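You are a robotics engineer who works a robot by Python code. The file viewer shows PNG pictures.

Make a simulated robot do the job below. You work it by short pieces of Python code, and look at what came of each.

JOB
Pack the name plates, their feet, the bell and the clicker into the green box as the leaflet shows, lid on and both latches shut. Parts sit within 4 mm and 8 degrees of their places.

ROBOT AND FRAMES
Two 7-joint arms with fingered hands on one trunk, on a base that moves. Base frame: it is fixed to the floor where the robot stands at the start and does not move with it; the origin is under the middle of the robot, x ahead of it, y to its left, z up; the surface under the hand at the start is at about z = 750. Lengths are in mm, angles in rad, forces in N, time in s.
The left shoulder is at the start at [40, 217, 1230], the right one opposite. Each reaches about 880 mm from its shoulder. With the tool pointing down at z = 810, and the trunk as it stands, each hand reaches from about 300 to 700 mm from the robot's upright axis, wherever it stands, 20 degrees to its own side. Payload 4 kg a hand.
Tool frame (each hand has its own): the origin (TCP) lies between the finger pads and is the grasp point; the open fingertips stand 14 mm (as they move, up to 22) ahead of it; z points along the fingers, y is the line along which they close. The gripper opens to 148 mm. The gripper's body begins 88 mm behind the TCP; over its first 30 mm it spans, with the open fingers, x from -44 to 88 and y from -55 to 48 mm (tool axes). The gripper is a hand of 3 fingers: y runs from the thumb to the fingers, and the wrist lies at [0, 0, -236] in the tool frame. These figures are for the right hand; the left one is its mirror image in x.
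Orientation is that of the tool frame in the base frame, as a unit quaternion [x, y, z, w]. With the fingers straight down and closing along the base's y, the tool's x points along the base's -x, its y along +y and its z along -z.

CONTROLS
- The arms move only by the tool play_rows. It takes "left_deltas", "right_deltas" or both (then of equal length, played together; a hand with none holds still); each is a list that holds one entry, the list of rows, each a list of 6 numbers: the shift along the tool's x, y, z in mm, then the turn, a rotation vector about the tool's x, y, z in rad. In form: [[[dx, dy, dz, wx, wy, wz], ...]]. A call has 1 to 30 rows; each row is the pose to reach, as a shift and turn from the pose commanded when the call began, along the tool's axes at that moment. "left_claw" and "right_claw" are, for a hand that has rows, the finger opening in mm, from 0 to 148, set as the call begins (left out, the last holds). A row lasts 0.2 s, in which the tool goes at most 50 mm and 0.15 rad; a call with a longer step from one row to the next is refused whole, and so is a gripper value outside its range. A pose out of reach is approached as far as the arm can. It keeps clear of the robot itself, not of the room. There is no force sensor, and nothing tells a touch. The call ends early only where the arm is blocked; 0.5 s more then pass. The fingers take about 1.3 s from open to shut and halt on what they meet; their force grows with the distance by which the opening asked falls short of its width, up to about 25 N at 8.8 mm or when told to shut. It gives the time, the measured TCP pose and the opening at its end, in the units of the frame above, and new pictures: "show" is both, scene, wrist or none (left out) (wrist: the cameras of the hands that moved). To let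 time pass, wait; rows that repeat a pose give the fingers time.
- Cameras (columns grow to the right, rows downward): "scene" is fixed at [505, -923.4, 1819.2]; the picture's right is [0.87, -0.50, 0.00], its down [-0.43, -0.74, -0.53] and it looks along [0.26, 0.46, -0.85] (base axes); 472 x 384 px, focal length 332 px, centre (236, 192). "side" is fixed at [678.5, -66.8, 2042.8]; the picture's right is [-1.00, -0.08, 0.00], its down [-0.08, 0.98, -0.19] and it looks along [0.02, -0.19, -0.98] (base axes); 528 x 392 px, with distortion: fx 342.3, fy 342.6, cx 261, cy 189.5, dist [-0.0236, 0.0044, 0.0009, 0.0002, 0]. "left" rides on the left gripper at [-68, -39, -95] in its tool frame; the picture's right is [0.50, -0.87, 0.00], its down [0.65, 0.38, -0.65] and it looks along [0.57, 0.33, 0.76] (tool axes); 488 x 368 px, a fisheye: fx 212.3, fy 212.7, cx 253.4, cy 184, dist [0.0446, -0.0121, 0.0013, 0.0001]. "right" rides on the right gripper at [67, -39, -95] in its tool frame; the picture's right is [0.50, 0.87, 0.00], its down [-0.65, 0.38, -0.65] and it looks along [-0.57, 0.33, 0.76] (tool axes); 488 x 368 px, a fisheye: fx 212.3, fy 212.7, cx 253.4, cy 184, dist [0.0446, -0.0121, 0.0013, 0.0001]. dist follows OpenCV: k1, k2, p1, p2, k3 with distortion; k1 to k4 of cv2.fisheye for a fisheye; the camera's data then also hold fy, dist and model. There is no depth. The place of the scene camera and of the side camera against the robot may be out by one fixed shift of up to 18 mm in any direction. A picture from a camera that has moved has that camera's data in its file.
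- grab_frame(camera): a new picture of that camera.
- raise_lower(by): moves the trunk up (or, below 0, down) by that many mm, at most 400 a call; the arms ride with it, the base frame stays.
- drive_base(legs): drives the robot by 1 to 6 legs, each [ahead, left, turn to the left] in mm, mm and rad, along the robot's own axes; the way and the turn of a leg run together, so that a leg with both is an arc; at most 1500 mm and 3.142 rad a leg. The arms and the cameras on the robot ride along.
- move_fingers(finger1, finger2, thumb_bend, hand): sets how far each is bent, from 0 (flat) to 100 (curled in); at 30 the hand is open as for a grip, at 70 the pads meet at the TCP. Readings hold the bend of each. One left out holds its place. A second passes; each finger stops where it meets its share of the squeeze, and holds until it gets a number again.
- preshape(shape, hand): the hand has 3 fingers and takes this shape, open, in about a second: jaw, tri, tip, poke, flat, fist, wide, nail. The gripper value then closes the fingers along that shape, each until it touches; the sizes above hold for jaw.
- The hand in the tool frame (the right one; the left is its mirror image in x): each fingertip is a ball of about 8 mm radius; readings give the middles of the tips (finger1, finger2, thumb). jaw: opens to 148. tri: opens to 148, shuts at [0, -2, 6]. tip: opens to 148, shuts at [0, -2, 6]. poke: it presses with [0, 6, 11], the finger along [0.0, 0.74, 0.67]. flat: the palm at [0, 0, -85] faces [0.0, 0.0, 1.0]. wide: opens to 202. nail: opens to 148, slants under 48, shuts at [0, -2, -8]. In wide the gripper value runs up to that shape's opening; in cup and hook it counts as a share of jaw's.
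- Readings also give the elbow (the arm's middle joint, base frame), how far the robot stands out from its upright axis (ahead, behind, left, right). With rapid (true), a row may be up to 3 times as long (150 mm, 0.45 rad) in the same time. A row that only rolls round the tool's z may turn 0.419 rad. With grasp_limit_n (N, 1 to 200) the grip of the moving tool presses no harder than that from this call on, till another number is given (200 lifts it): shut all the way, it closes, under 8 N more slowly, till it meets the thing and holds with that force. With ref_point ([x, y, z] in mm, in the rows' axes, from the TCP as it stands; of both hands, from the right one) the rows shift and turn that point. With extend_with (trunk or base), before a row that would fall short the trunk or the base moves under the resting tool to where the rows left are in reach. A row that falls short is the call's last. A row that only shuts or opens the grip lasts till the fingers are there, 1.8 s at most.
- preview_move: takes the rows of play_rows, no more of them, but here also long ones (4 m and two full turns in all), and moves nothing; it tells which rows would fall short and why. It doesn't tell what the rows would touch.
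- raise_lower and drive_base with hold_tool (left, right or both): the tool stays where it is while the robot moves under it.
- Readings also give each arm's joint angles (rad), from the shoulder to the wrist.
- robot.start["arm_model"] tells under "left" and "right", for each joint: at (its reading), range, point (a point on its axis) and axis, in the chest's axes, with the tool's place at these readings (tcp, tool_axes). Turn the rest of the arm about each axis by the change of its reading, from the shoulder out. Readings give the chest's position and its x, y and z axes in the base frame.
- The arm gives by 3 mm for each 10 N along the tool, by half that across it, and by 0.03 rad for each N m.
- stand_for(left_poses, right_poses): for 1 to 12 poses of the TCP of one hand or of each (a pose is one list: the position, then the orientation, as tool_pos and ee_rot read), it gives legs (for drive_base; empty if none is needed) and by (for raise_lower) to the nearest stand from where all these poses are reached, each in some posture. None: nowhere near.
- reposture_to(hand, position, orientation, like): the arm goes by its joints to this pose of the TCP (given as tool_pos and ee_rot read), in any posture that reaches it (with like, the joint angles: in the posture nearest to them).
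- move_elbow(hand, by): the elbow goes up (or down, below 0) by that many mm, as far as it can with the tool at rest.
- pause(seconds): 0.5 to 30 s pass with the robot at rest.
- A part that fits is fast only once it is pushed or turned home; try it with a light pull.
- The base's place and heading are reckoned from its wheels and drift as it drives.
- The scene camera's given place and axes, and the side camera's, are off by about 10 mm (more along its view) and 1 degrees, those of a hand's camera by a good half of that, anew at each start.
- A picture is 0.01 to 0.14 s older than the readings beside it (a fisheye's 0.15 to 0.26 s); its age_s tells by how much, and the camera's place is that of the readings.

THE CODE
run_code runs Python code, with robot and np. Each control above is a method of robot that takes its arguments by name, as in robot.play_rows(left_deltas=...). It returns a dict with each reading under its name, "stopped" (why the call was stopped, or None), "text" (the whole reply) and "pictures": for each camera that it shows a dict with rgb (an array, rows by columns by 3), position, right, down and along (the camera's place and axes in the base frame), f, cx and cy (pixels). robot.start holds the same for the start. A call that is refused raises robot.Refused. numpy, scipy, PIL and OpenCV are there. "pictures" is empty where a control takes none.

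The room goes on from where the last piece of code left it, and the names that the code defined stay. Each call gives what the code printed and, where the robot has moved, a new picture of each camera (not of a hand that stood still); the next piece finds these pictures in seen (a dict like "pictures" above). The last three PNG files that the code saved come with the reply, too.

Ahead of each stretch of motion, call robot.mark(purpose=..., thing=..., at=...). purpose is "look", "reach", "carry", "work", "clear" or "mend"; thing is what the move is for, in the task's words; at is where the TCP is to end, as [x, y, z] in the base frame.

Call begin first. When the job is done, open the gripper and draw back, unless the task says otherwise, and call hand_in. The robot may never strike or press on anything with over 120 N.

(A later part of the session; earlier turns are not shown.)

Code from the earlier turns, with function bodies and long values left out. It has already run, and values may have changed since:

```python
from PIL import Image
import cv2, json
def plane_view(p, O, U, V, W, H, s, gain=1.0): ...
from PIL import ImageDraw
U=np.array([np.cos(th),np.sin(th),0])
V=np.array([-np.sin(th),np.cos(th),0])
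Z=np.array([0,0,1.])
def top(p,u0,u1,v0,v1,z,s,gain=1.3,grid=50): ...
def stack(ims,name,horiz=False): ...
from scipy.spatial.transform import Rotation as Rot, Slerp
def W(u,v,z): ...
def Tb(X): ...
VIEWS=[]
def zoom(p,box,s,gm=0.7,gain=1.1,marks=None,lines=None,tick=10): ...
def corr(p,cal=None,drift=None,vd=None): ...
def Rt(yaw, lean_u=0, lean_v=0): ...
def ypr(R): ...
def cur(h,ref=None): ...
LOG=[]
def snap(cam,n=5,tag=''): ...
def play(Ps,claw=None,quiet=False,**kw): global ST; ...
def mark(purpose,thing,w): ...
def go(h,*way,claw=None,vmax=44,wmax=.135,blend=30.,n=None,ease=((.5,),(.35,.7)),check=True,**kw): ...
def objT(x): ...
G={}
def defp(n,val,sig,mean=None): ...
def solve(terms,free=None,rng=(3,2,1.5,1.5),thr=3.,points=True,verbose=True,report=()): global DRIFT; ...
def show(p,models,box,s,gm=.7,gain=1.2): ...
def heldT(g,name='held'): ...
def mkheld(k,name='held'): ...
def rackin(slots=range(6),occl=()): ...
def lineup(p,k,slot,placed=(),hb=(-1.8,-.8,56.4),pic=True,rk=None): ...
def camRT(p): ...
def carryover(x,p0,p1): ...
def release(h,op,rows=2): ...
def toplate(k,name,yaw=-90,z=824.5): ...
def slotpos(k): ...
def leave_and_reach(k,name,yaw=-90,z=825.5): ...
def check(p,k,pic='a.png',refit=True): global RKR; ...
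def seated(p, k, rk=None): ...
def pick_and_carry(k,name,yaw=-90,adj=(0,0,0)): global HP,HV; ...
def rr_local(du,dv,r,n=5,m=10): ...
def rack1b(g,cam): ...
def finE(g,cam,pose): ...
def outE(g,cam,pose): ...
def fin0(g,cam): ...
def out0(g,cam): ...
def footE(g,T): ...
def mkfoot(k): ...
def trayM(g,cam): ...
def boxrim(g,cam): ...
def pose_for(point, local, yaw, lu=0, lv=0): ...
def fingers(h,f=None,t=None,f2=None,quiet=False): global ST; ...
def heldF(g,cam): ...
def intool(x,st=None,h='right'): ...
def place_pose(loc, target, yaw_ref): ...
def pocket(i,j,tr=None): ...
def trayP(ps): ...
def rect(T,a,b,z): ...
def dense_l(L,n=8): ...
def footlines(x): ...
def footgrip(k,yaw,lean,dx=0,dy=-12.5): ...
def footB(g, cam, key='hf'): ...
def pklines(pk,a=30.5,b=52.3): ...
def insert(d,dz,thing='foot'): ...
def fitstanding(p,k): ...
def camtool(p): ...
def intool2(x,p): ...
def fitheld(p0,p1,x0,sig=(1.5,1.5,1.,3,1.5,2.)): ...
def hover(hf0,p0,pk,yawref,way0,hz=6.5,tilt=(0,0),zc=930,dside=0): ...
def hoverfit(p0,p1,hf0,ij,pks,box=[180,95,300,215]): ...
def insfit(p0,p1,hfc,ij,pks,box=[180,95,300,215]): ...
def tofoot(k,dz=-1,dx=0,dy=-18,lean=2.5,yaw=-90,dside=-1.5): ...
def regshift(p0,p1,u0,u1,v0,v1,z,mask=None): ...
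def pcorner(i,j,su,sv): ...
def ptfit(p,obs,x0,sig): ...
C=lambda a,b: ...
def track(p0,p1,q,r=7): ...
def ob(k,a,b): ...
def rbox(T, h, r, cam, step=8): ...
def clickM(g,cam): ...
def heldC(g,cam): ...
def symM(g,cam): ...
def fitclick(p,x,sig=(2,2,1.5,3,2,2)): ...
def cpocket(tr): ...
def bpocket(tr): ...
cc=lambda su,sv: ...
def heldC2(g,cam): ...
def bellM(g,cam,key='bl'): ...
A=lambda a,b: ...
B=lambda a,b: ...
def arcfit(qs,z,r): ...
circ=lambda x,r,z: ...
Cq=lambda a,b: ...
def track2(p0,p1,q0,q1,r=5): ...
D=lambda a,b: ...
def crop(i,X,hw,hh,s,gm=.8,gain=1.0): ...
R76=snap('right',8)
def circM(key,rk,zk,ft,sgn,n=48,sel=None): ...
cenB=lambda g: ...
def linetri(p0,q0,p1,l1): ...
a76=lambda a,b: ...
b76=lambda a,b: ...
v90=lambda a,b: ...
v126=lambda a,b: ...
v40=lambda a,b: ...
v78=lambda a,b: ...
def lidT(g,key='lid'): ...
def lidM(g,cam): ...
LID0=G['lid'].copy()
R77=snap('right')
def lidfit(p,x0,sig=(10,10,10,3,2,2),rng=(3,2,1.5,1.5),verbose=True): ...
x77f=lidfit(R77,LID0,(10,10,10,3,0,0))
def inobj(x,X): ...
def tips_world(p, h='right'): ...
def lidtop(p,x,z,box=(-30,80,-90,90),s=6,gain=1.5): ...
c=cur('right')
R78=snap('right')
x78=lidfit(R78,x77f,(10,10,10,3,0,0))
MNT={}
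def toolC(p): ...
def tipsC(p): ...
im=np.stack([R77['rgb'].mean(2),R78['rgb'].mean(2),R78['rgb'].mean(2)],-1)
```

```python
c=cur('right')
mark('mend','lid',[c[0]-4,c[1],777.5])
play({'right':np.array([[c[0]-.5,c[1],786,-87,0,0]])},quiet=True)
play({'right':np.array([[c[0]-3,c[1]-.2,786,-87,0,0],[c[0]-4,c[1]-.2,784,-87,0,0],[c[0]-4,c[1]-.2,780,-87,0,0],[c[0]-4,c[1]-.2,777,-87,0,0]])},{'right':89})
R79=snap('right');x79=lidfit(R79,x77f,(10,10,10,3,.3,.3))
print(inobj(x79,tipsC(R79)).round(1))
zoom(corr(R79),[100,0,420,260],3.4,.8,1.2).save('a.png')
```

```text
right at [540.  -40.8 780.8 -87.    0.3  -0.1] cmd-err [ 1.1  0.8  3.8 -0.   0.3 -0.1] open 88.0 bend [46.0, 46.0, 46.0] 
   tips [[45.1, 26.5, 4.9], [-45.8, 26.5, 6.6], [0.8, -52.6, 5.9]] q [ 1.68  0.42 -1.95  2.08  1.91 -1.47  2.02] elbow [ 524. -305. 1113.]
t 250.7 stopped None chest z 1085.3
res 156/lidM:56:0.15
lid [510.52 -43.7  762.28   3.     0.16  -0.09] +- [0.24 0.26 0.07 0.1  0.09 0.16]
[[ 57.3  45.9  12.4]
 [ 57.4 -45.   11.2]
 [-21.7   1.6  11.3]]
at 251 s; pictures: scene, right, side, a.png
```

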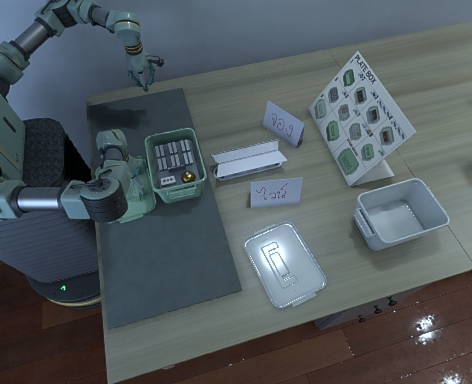

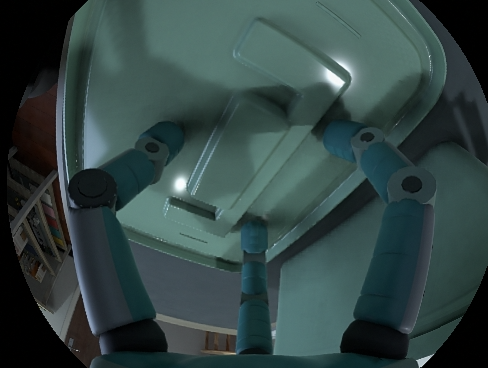

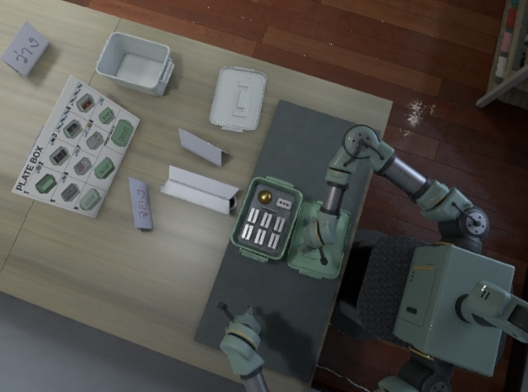

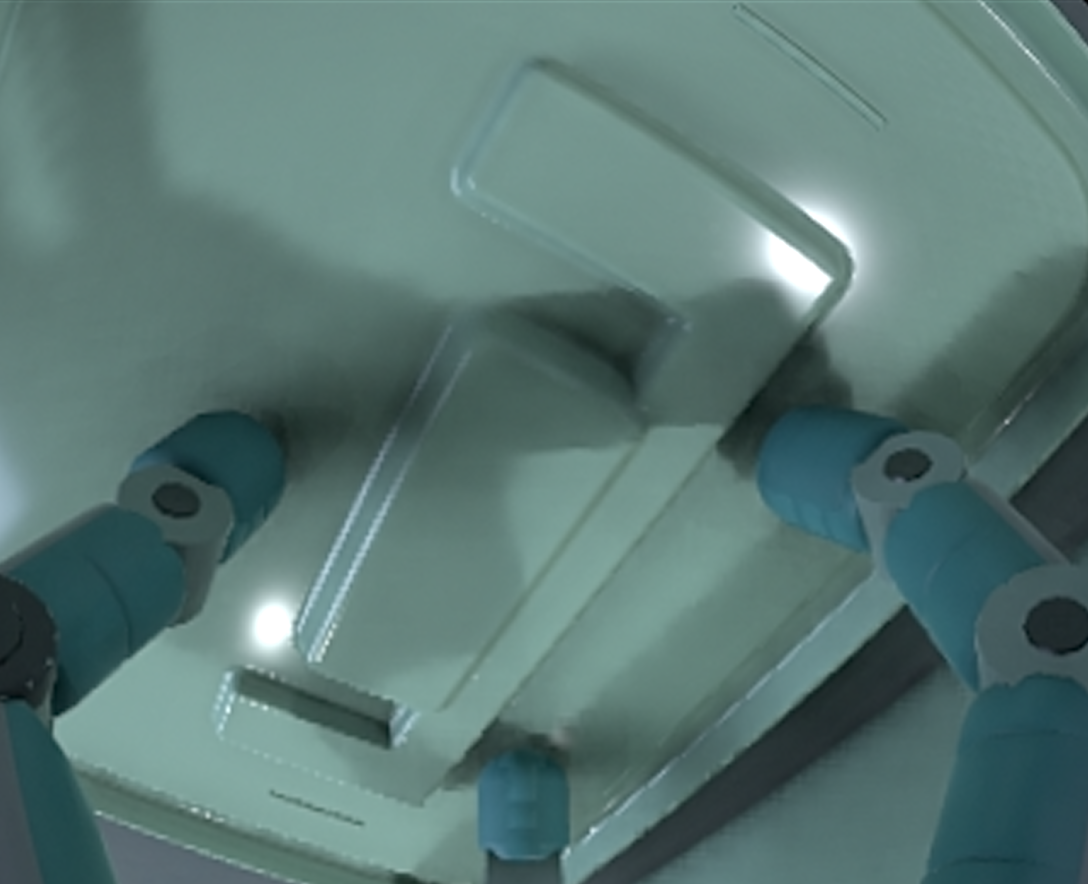

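```python
mark('reach','lid',cur('right'))
fingers('right',52,54)
R80=snap('right');x80=lidfit(R80,x79,(10,10,10,3,.3,.3))
print(inobj(x80,tipsC(R80)).round(1))
zoom(corr(R80),[100,0,420,260],3.4,.8,1.2).save('a.png')
```

```text
right at [539.3 -40.2 781.8 -86.9   0.3   0. ] cmd-err [0.3 1.4 4.8 0.1 0.3 0. ] open 51.6 bend [51.0, 51.0, 56.0] 
   tips [[35.8, 25.2, 5.8], [-36.0, 24.4, 6.3], [0.2, -30.7, 5.2]] q [ 1.68  0.42 -1.94  2.08  1.91 -1.47  2.02] elbow [ 521. -304. 1115.]
t 251.9 stopped None chest z 1084.0
res 157/lidM:62:0.16
lid [514.19 -43.92 763.03   2.89   0.18  -0.26] +- [0.21 0.18 0.07 0.07 0.06 0.14]
[[ 49.7  36.9  13.9]
 [ 49.1 -34.9  13.6]
 [ -6.1   1.1  14.5]]
at 252 s; pictures: scene, right, side, a.png
```

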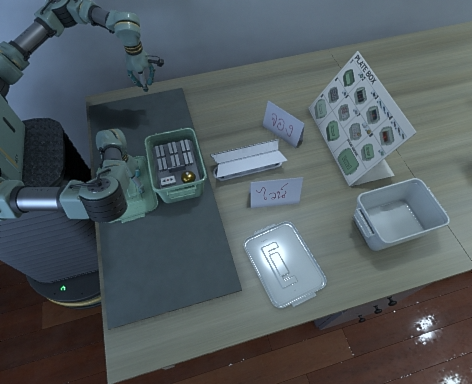

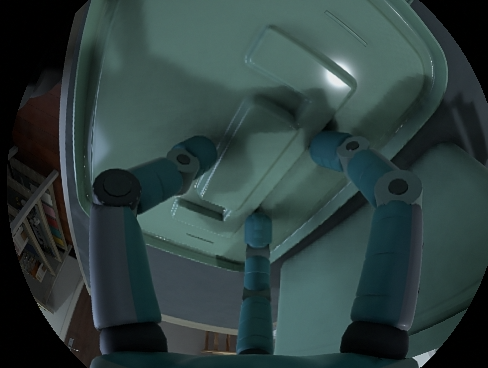

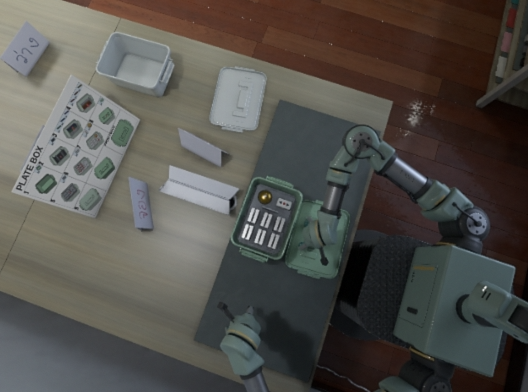

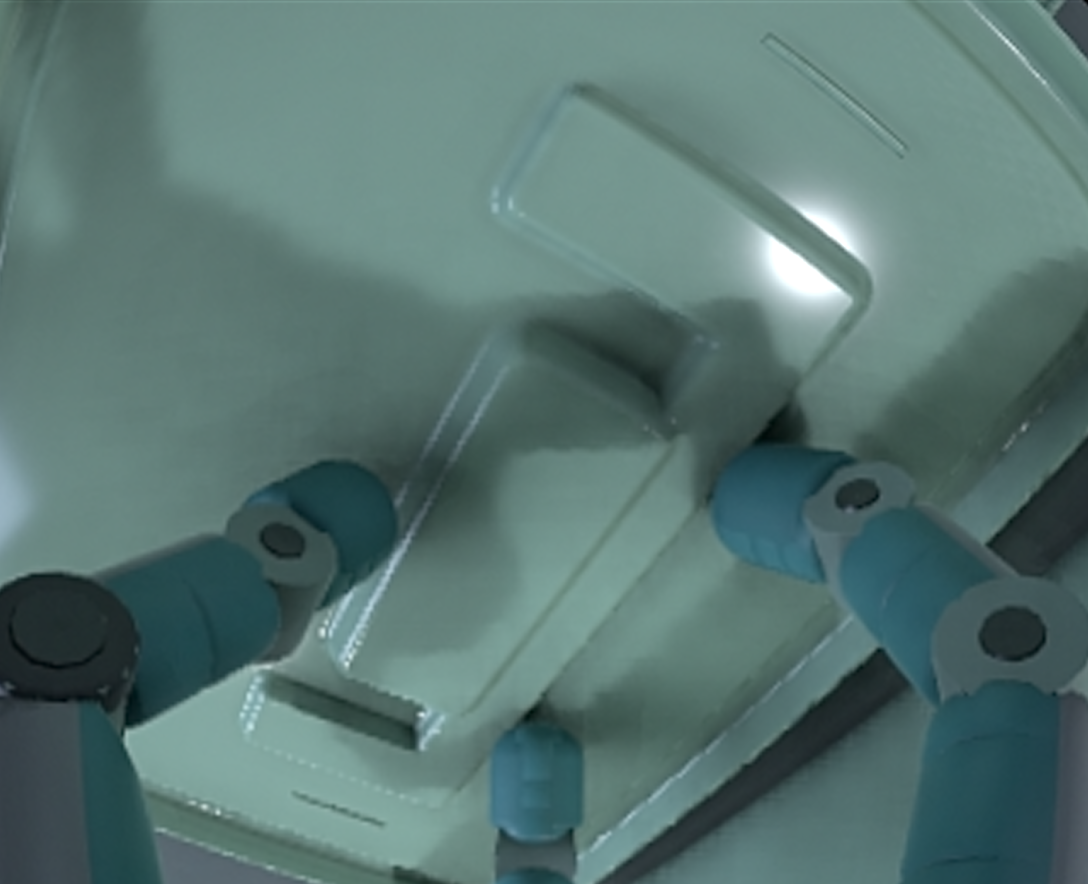

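```python
c=cur('right')
mark('carry','lid',[c[0]-3,c[1],792])
play({'right':np.array([[c[0],c[1],z,-87,0,0] for z in (780,783)]+[[c[0]-1,c[1],786,-87,0,0],[c[0]-2,c[1],789,-87,0,0],[c[0]-3,c[1],792,-87,0,0]])})
R81=snap('right');x81=lidfit(R81,x80,(10,10,10,3,3,3),rng=(8,5,3,2,1.5,1.5))
print(inobj(x81,tipsC(R81)).round(1))
show(R81,[lidM],[40,0,470,290],2.6,.8,1.2).save('a.png')
```

```text
right at [535.6 -41.7 792.6 -86.9   0.    0. ] cmd-err [-0.3 -0.1  0.6  0.1  0.   0. ] open 51.6 bend [50.0, 50.0, 56.0] 
   tips [[36.1, 25.4, 7.2], [-37.2, 24.9, 6.2], [-0.5, -31.1, 4.4]] q [ 1.71  0.43 -1.94  2.11  1.94 -1.47  2.03] elbow [ 520. -305. 1122.]
t 253.3 stopped None chest z 1084.5
res 158/lidM:55:0.27
lid [521.74 -40.19 762.03   3.57   0.48   2.05] +- [0.33 0.31 0.14 0.13 0.1  0.28]
[[ 38.3  32.7  23.1]
 [ 37.1 -40.6  24.9]
 [-18.6  -3.3  24.3]]
at 253 s; pictures: scene, right, side, a.png
```

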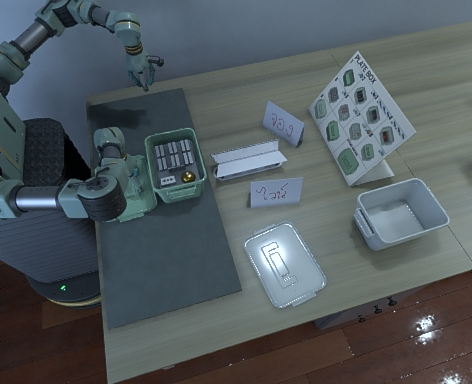

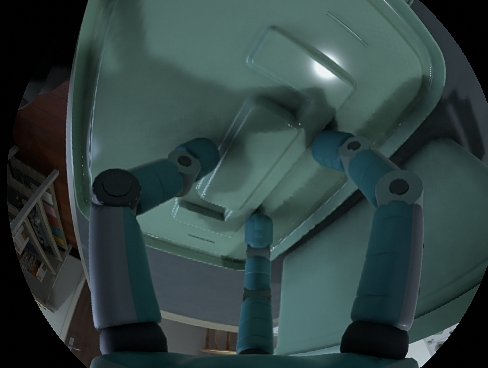

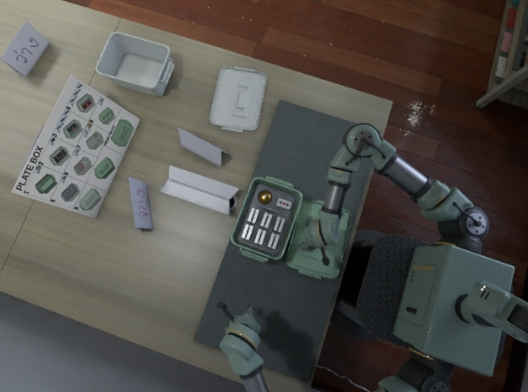

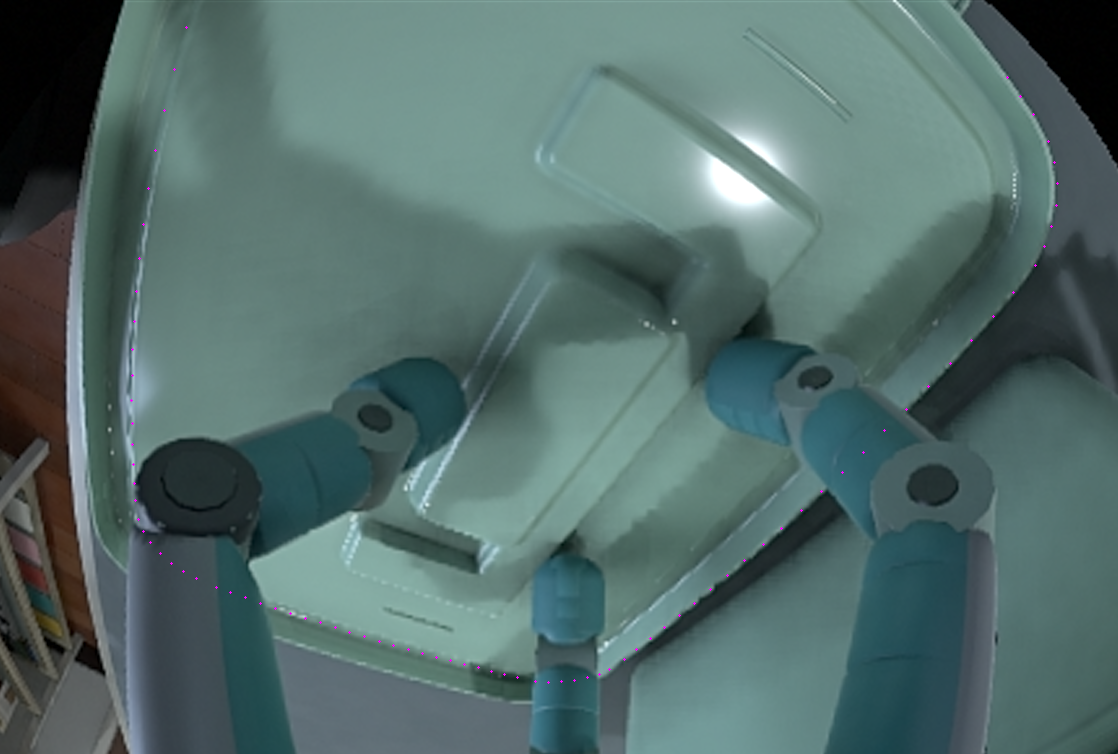

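```python
x80b=lidfit(R80,x80,(10,10,10,3,3,3));print(inobj(x80b,tipsC(R80)).round(1))
x81=lidfit(R81,carryover(x80b,R80,R81),(10,10,10,3,3,3),rng=(4,3,2,1.5,1.5))
print(inobj(x81,tipsC(R81)).round(1))
import time
t0=time.time();R82=snap('right',8);print(time.time()-t0)
x82=lidfit(R82,x81,(10,10,10,3,3,3));print(inobj(x82,tipsC(R82)).round(1))
def overlay(p,q,name,box=(40,0,470,290),s=2.6):
    im=np.stack([p['rgb'].mean(2),q['rgb'].mean(2),q['rgb'].mean(2)],-1);zoom(dict(rgb=im),box,s,.9,1.5).save(name)
overlay(R80,R81,'a.png');overlay(R81,R82,'b.png')
print(robot.grab_frame(camera='right')['text'][:200])
```

```text
res 157/lidM:61:0.16
lid [514.17 -43.93 763.02   2.89   0.18  -0.28] +- [0.25 0.19 0.08 0.07 0.06 0.18]
[[ 49.8  36.9  13.9]
 [ 49.1 -34.9  13.6]
 [ -6.1   1.1  14.5]]
res 158/lidM:57:0.12
lid [511.33 -45.03 772.14   2.93   0.04   2.2 ] +- [0.29 0.21 0.09 0.08 0.07 0.2 ]
[[ 48.9  37.2  13.7]
 [ 48.5 -36.1  15. ]
 [ -7.6   0.5  14.5]]
2.529466152191162
res 159/lidM:56:0.12
lid [511.34 -45.06 772.15   2.95   0.05   2.2 ] +- [0.29 0.21 0.09 0.08 0.07 0.2 ]
[[ 48.9  37.2  13.7]
 [ 48.5 -36.1  15. ]
 [ -7.6   0.6  14.5]]
taken
at 253 s; pictures: a.png, b.png
```

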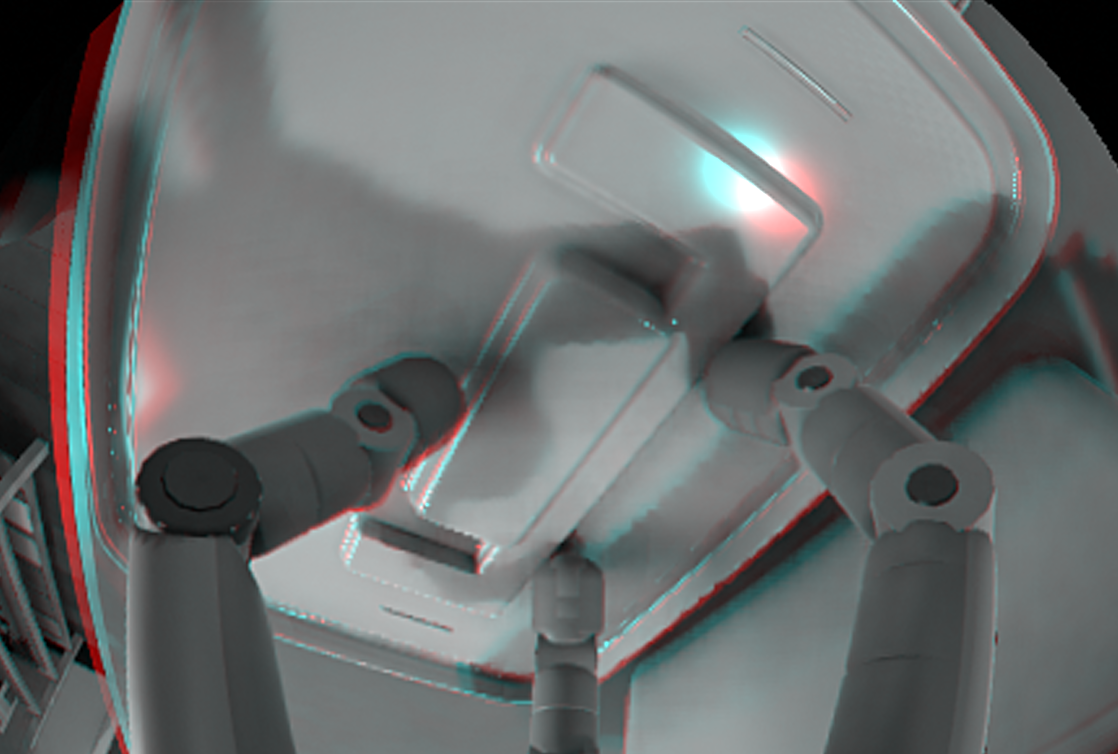

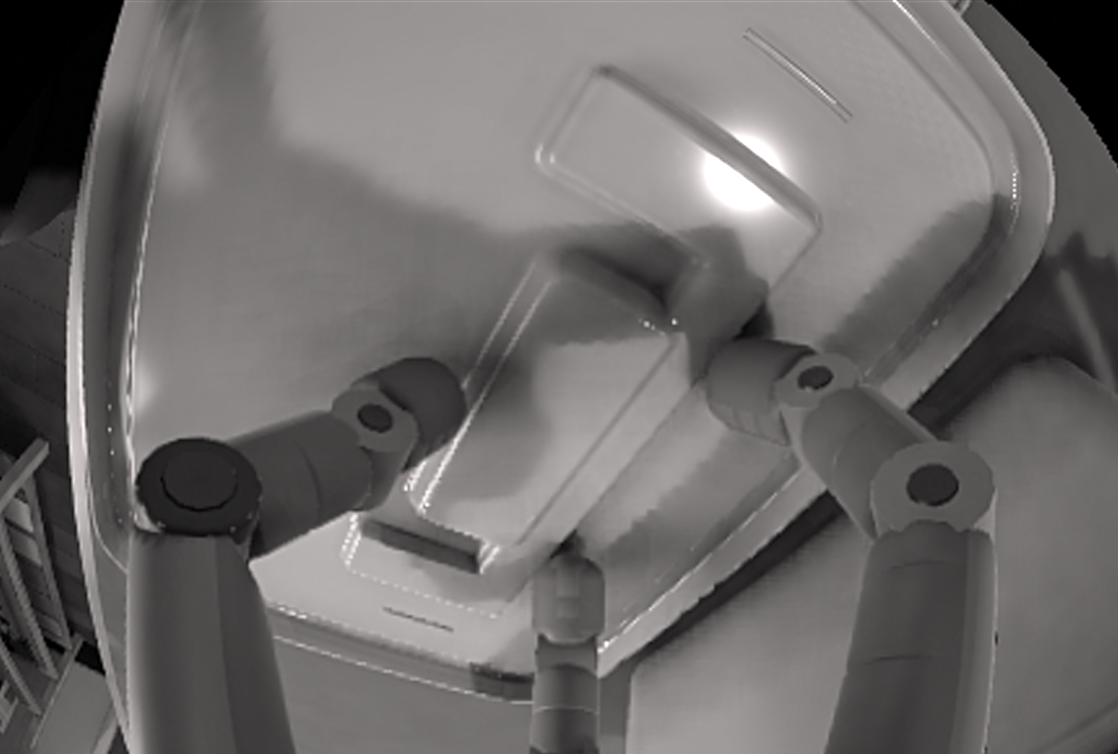

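```python
def intool3(x,p):
    pp,R=toolC(p);T=objT(x);o=T(np.zeros(3));Ro=(T(np.eye(3))-o).T;return R.T@(o-pp),R.T@Ro
def held(loc,w):
    # pose (6) of the held thing for tool pose w
    R=Rt(*w[3:]);o=W(*w[:3])+R@loc[0];R2_=np.array([U,V,Z])@R@loc[1]
    z=R2_[:,2];ax=np.cross([0,0,1],z);rv=ax/max(np.linalg.norm(ax),1e-12)*np.arccos(min(1,z[2]));Ry=Rot.from_rotvec(-rv).as_matrix()@R2_
    return np.r_[Tb(o),np.degrees([np.arctan2(Ry[1,0],Ry[0,0]),rv[0],rv[1]])]
LOC=intool3(x82,R82);print(LOC[0].round(1),held(LOC,cur('right')).round(1))
w1=place_pose(LOC,[504,-45,830,2,0,1],-87);w2=place_pose(LOC,[510,-45,904,3,0,0],-87);wf=place_pose(LOC,[713.7,-45,896,179,0,0],89)
print(w1.round(1),w2.round(1),wf.round(1))
mark('carry','lid',wf)
go('right',w1,w2,vmax=22,blend=20,ease=((.3,.6),(.35,.7)))
R83=snap('right');x83=lidfit(R83,carryover(x82,R82,R83),(10,10,10,3,3,3),rng=(4,3,2,1.5,1.5))
print(inobj(x83,tipsC(R83)).round(1), intool3(x83,R83)[0].round(1))
overlay(R82,R83,'a.png')
```

```text
[ -1.  -24.1  19.2] [511.9 -43.9 772.8   2.9   0.1   2.2]
[527.6 -43.1 849.7 -87.9   1.2  -0.1] [533.2 -42.6 924.1 -86.9   2.2  -0.1] [690.4 -45.7 916.1  89.1  -2.2   0.2]
right at [532.6 -41.6 925.8 -86.8   2.1  -0.3] cmd-err [-0.6  1.1  1.7  0.1 -0.1 -0.2] open 63.2 bend [52.0, 52.0, 49.0] 
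   tips [[35.6, 18.5, 6.9], [-34.9, 18.1, 6.1], [0.4, -51.4, 6.7]] q [ 2.02  0.45 -1.84  2.13  2.3  -1.56  1.99] elbow [ 493. -310. 1226.]
t 255.6 stopped None chest z 1084.0
res 160/lidM:5:0.36
lid [509.07 -44.24 905.12   4.48  -1.36   0.08] +- [7.74 9.81 7.09 2.23 2.01 2.84]
[[ 43.4  33.6  14.7]
 [ 41.3 -36.8  14.2]
 [-27.3   0.1  11.6]] [  0.7 -24.6  19.3]
at 256 s; pictures: scene, right, side, a.png
```

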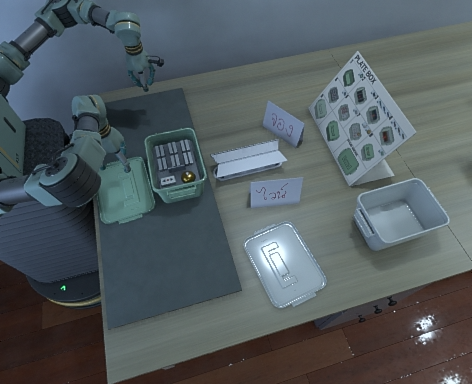

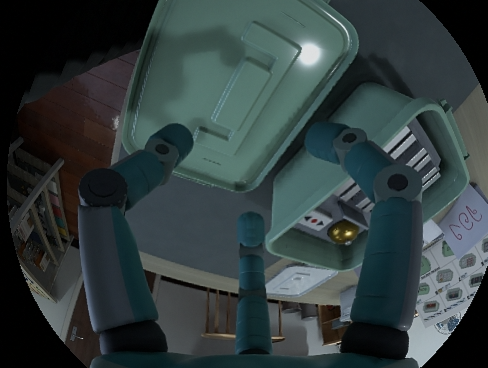

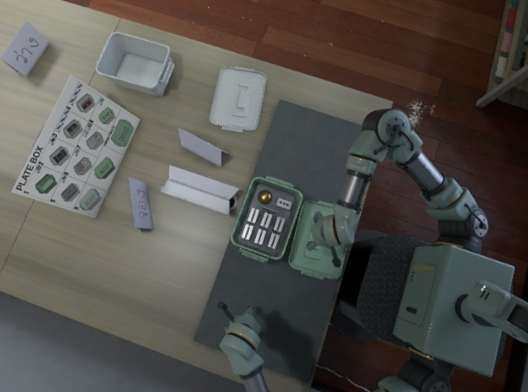

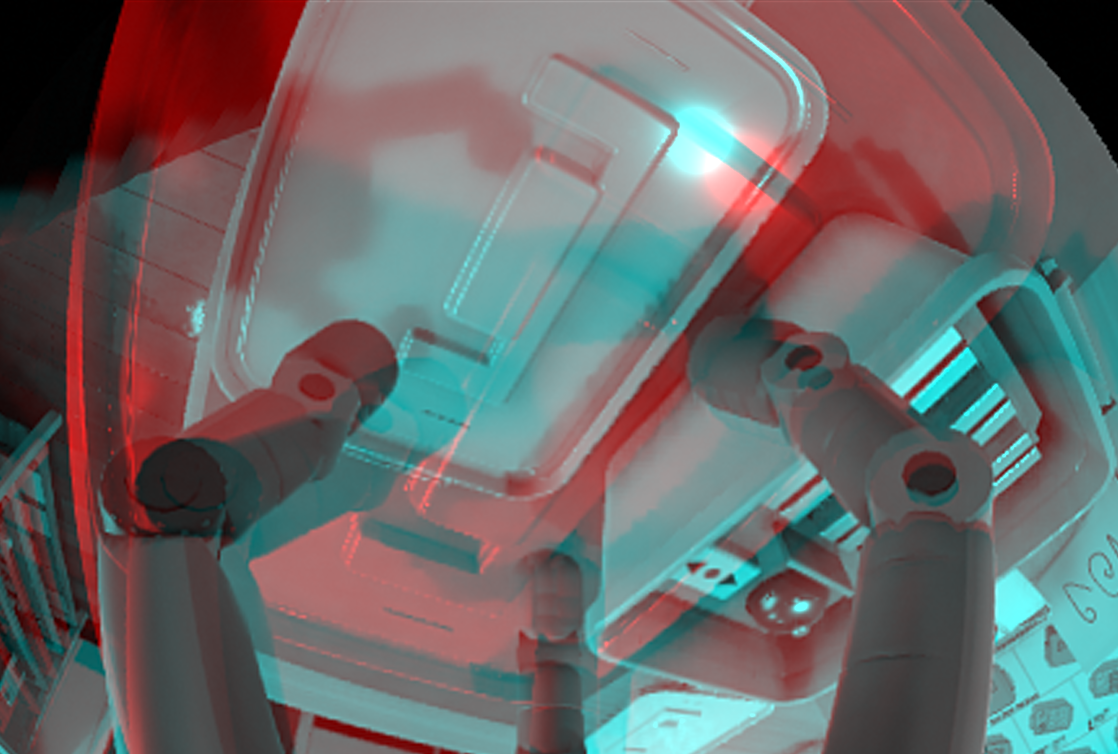

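```python
D77=snap('side');S77=snap('scene')
x83=lidfit(R83,[507,-45,761.4,3,0,0],(20,20,1,5,.3,.3),rng=(8,5,3,2,1.5,1.5))
show(R83,[lidM],[80,0,488,290],2.6,.8,1.2).save('a.png')
top(corr(D77),380,880,-250,200,772,2.0).save('b.png')
for r in LOG:
    for h in('left','right'):
        if h+'_fingertips' in r:
            t=np.array(r[h+'_fingertips']);dev=t[:2,1]-.577*np.abs(t[:2,0])
            if abs(dev.mean())>1.3: print(r['t'],h[0],r[h+'_opening'],r[h+'_bend'],t.round(0).tolist(),dev.round(1))
```

```text
res 160/lidM:54:0.23
lid [510.12 -41.2  773.     3.51  -0.35  -0.38] +- [0.16 0.29 0.25 0.11 0.2  0.28]
56.3 r 4.3 [71.0, 71.0, 68.0] [[5.0, 5.0, 4.0], [-5.0, 4.0, 5.0], [1.0, -10.0, 5.0]] [1.8 1.4]
57.7 r 4.3 [71.0, 71.0, 68.0] [[5.0, 5.0, 4.0], [-5.0, 4.0, 5.0], [1.0, -10.0, 5.0]] [1.8 1.4]
58.7 r 4.3 [71.0, 71.0, 68.0] [[5.0, 5.0, 4.0], [-5.0, 4.0, 5.0], [1.0, -10.0, 5.0]] [1.8 1.4]
92.9 r 14.7 [67.0, 67.0, 66.0] [[12.0, 8.0, 6.0], [-12.0, 8.0, 5.0], [-0.0, -15.0, 5.0]] [1.1 1.6]
113.1 r 2.4 [71.0, 71.0, 69.0] [[5.0, 5.0, 5.0], [-6.0, 5.0, 3.0], [-0.0, -9.0, 6.0]] [1.8 1.2]
117.8 r 2.5 [71.0, 71.0, 69.0] [[5.0, 5.0, 5.0], [-5.0, 5.0, 4.0], [-0.0, -9.0, 6.0]] [1.8 2.2]
119.5 r 2.5 [71.0, 71.0, 69.0] [[5.0, 5.0, 5.0], [-5.0, 5.0, 4.0], [-0.0, -9.0, 6.0]] [1.8 2.2]
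120.5 r 2.5 [71.0, 71.0, 69.0] [[5.0, 5.0, 5.0], [-5.0, 5.0, 4.0], [-0.0, -9.0, 6.0]] [1.8 2.2]
121.6 r 13.7 [68.0, 69.0, 66.0] [[10.0, 7.0, 5.0], [-9.0, 7.0, 4.0], [0.0, -14.0, 4.0]] [1.7 1.9]
159.3 r 25.0 [70.0, 69.0, 56.0] [[6.0, 6.0, 5.0], [-8.0, 6.0, 6.0], [1.0, -35.0, 6.0]] [2.3 1. ]
160.2 r 24.9 [70.0, 69.0, 56.0] [[6.0, 6.0, 5.0], [-8.0, 6.0, 6.0], [1.0, -35.0, 6.0]] [2.3 1. ]
161.0 r 24.9 [70.0, 69.0, 56.0] [[6.0, 6.0, 5.0], [-8.0, 6.0, 6.0], [1.0, -35.0, 6.0]] [2.3 1. ]
168.7 r 39.1 [67.0, 67.0, 50.0] [[10.0, 9.0, 6.0], [-11.0, 7.0, 6.0], [0.0, -45.0, 6.0]] [2.5 0.6]
212.7 r 25.7 [69.0, 69.0, 55.0] [[11.0, 1.0, 6.0], [-10.0, 2.0, 6.0], [0.0, -38.0, 6.0]] [-5.1 -3.5]
213.6 r 25.7 [69.0, 69.0, 55.0] [[11.0, 1.0, 6.0], [-10.0, 2.0, 6.0], [0.0, -38.0, 6.0]] [-5.1 -3.5]
214.5 r 25.7 [69.0, 69.0, 55.0] [[11.0, 1.0, 6.0], [-10.0, 2.0, 6.0], [0.0, -38.0, 6.0]] [-5.1 -4.5]
216.8 r 31.3 [68.0, 67.0, 52.0] [[11.0, 5.0, 6.0], [-12.0, 5.0, 6.0], [0.0, -40.0, 6.0]] [-0.9 -2.4]
253.3 r 51.6 [50.0, 50.0, 56.0] [[36.0, 25.0, 7.0], [-37.0, 25.0, 6.0], [-0.0, -31.0, 4.0]] [4.6 3.4]
255.6 r 63.2 [52.0, 52.0, 49.0] [[36.0, 18.0, 7.0], [-35.0, 18.0, 6.0], [0.0, -51.0, 7.0]] [-2. -2.]
at 256 s; pictures: a.png, b.png
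```

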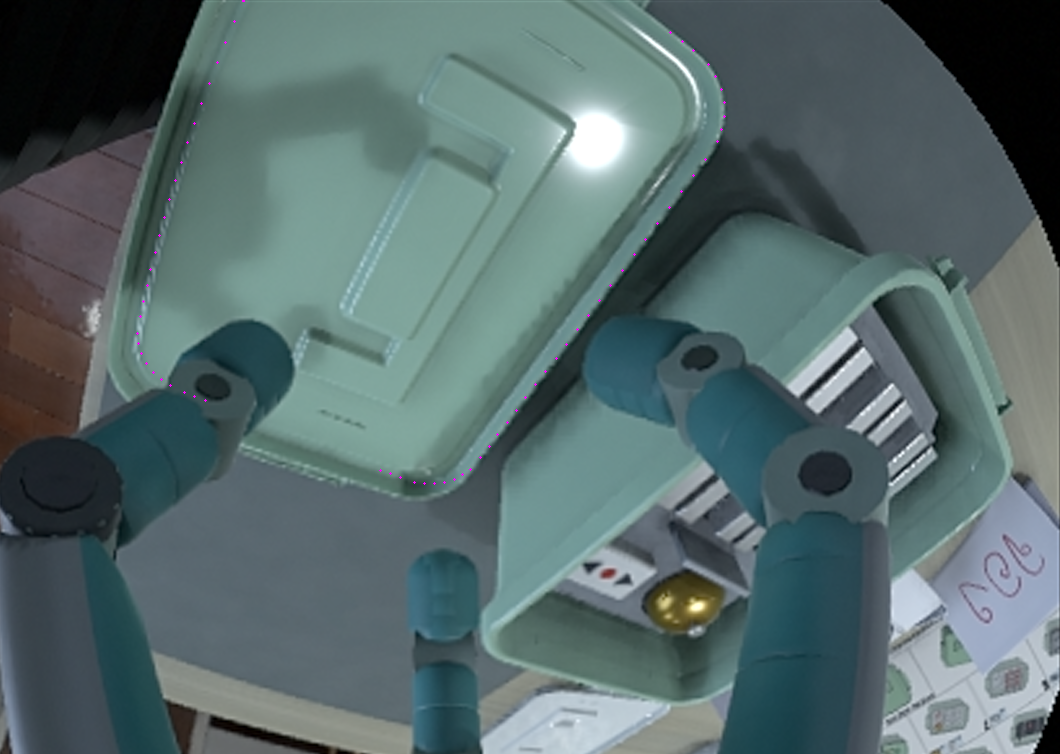

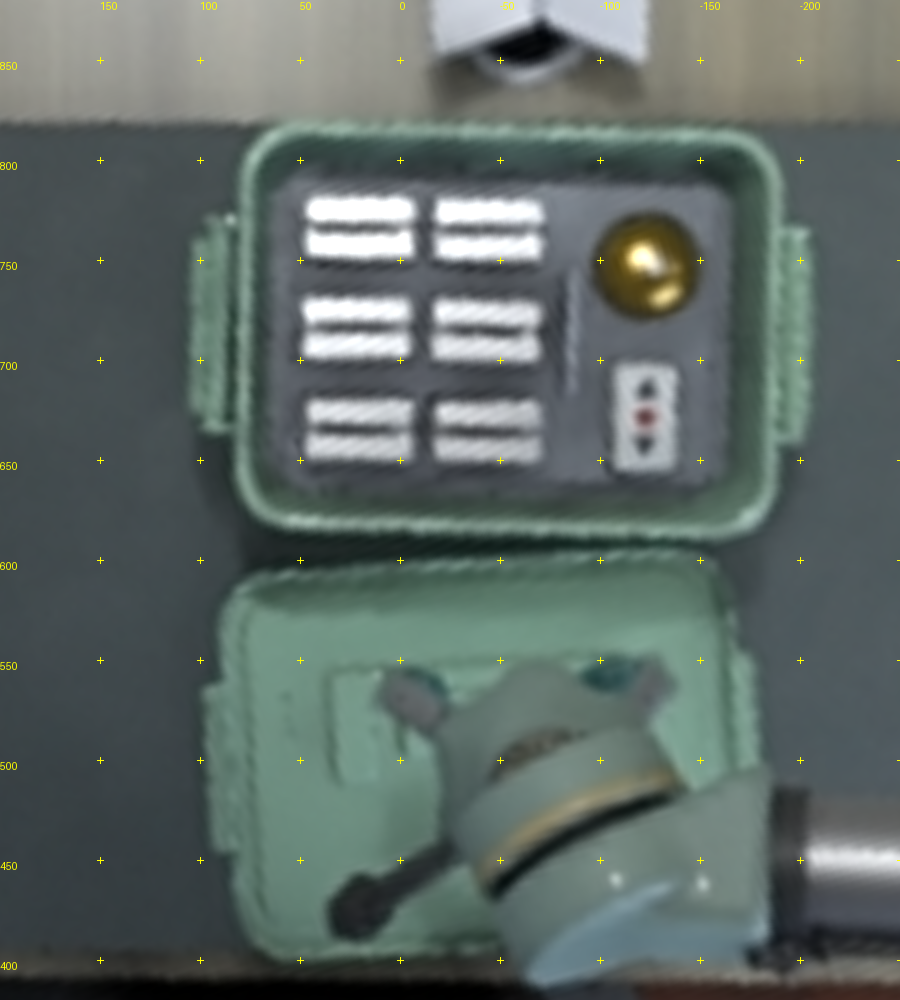

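```python
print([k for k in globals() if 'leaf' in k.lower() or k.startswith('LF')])
Sx=snap('scene',24);Dx=snap('side',24)
def rectq(p,q,w,h,gm=1.3,gain=1.3):
    H=cv2.getPerspectiveTransform(np.float32([[0,0],[w,0],[w,h],[0,h]]),np.float32(q))
    im=cv2.warpPerspective(p['rgb'].astype(np.float32),H,(w,h),flags=cv2.INTER_LANCZOS4|cv2.WARP_INVERSE_MAP)
    lo,hi=np.percentile(im,[1,99.5]);return Image.fromarray((np.clip((im-lo)/(hi-lo),0,1)**gm*255).astype(np.uint8))
rectq(Sx,[[358.5,51.5],[415.5,131.5],[350,185.5],[308.5,107.5]],1200,850).save('a.png')
rectq(Dx,[[12,190],[70,75],[140,114],[96,218]],1200,850).save('b.png')
zoom(R83,[390,220,488,340],9,.9,1.2).rotate(-150,expand=True).save('c.png')
```

```text
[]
at 256 s; pictures: a.png, b.png, c.png
```

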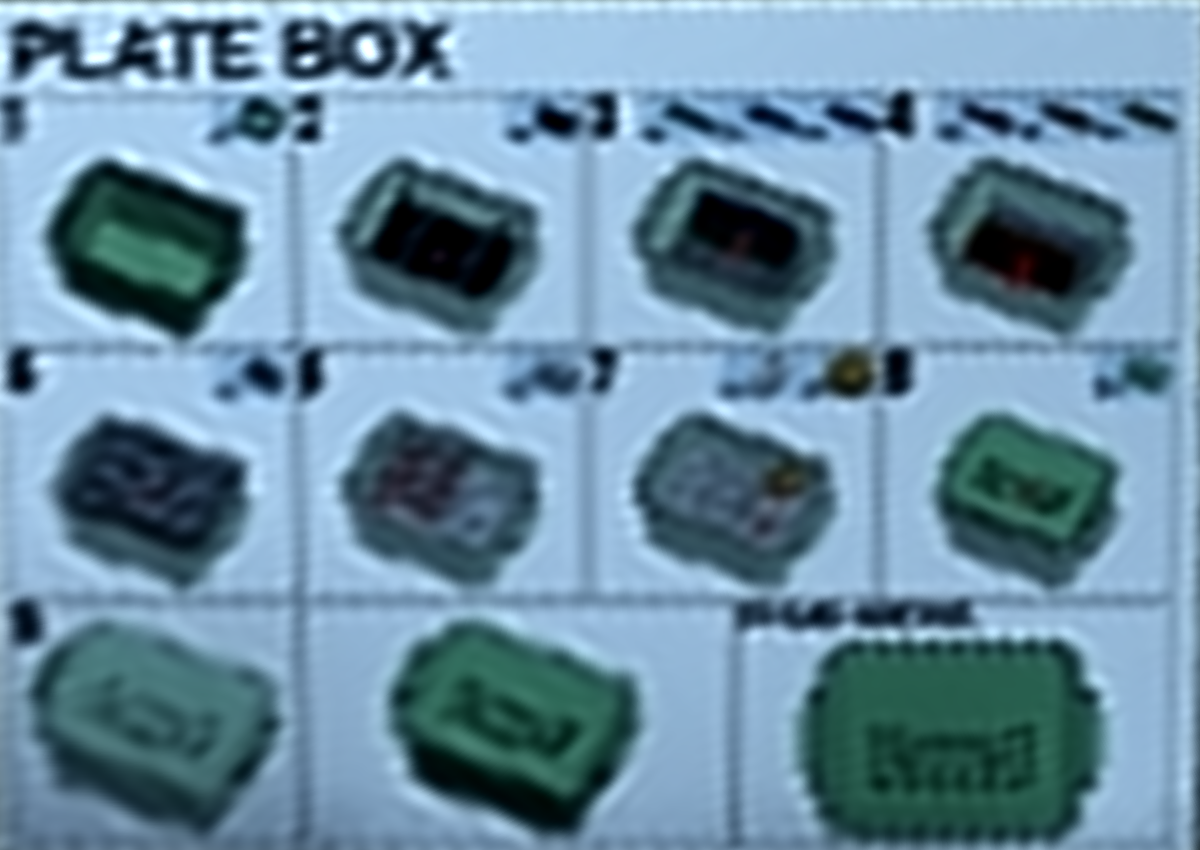

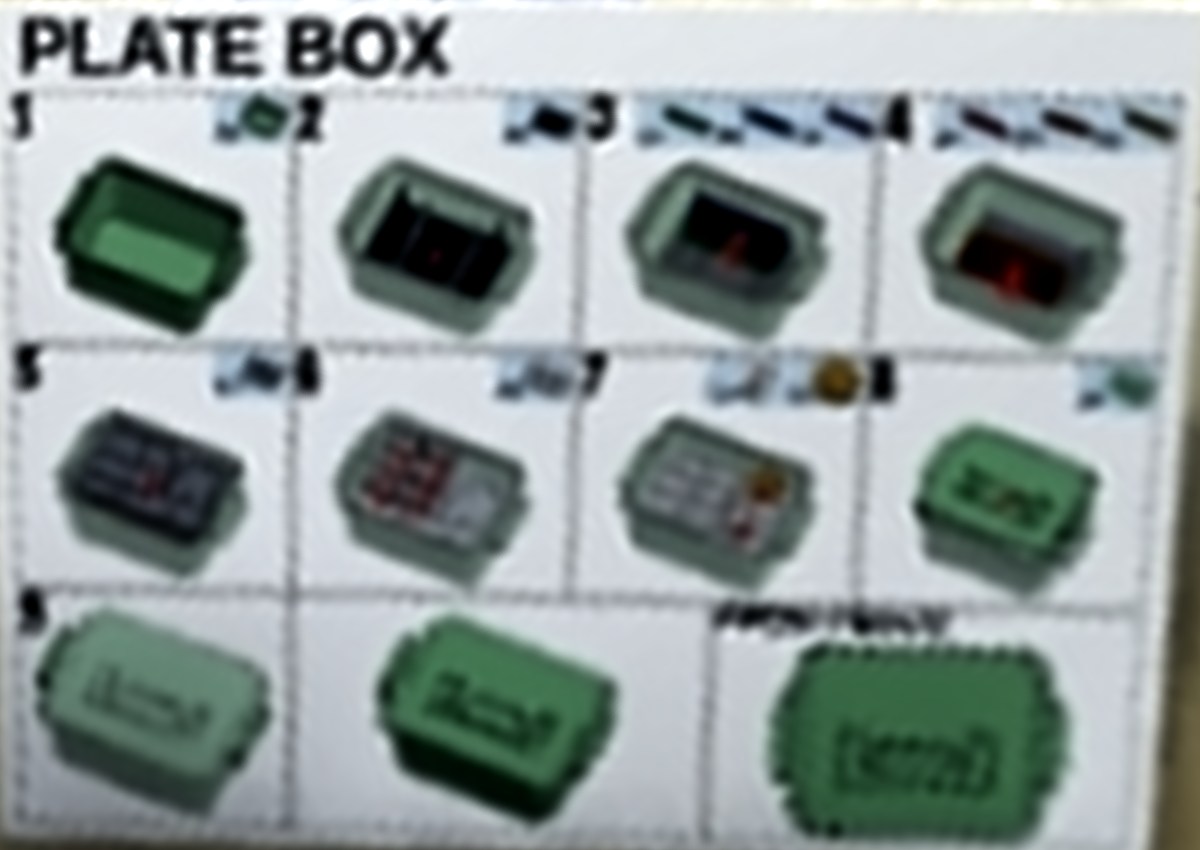

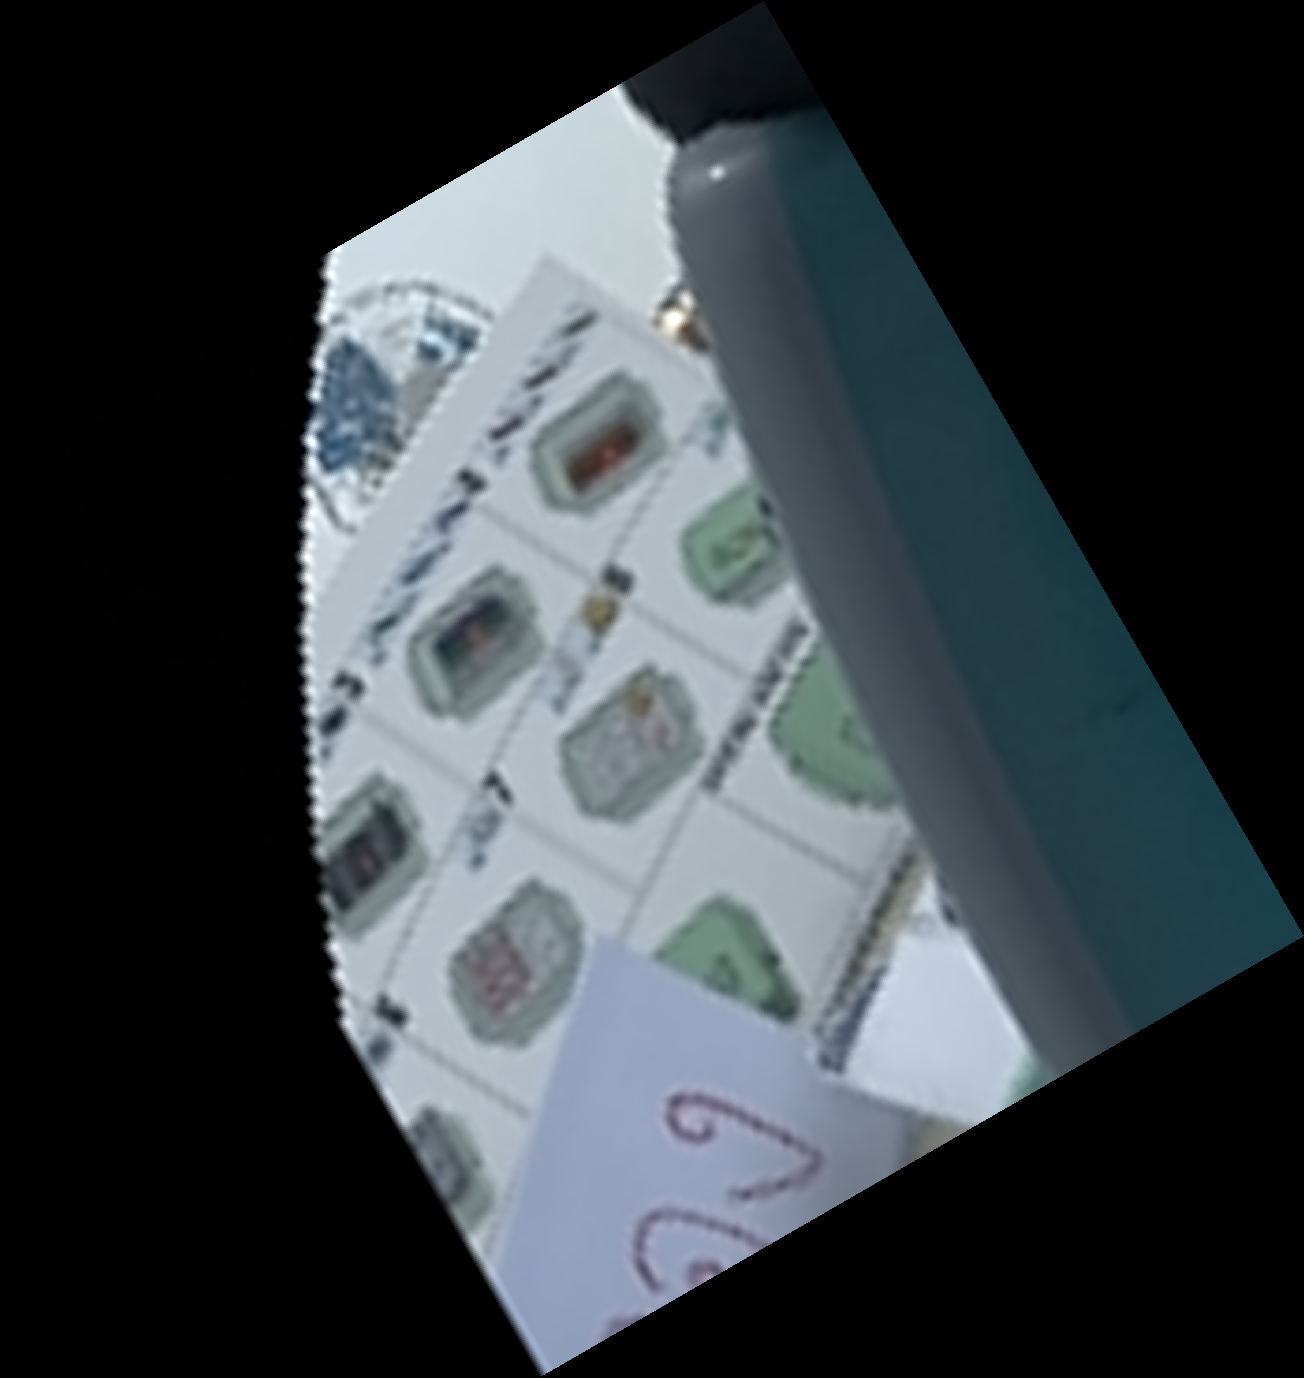

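```python
x83=lidfit(R83,[503,-44,761.4,3.6,0,0],(20,20,.5,5,.1,.1),rng=(3,2,1.5,1.5))
show(R83,[lidM],[80,0,400,220],3.2,.8,1.2).save('a.png')
def balls(p,R=8):
    out=[];c=corr(p);o=np.array(c['position'])
    for X in tipsC(p):
        d=(X-o)/np.linalg.norm(X-o);a=np.cross(d,Z);a/=np.linalg.norm(a);b=np.cross(d,a);t=np.linspace(0,2*np.pi,40)[:,None];out.append(X+R*(np.cos(t)*a+np.sin(t)*b))
    return out
ims=[zoom(corr(p),[140,90,370,260],4.5,.8,1.3,lines=balls(p)) for p in (R78,R81)]
stack(ims,'b.png',False)
```

```text
res 160/lidM:32:0.26
lid [506.36 -46.39 761.58   3.73  -0.07  -0.03] +- [0.15 0.22 0.29 0.16 0.1  0.1 ]
at 256 s; pictures: a.png, b.png
```

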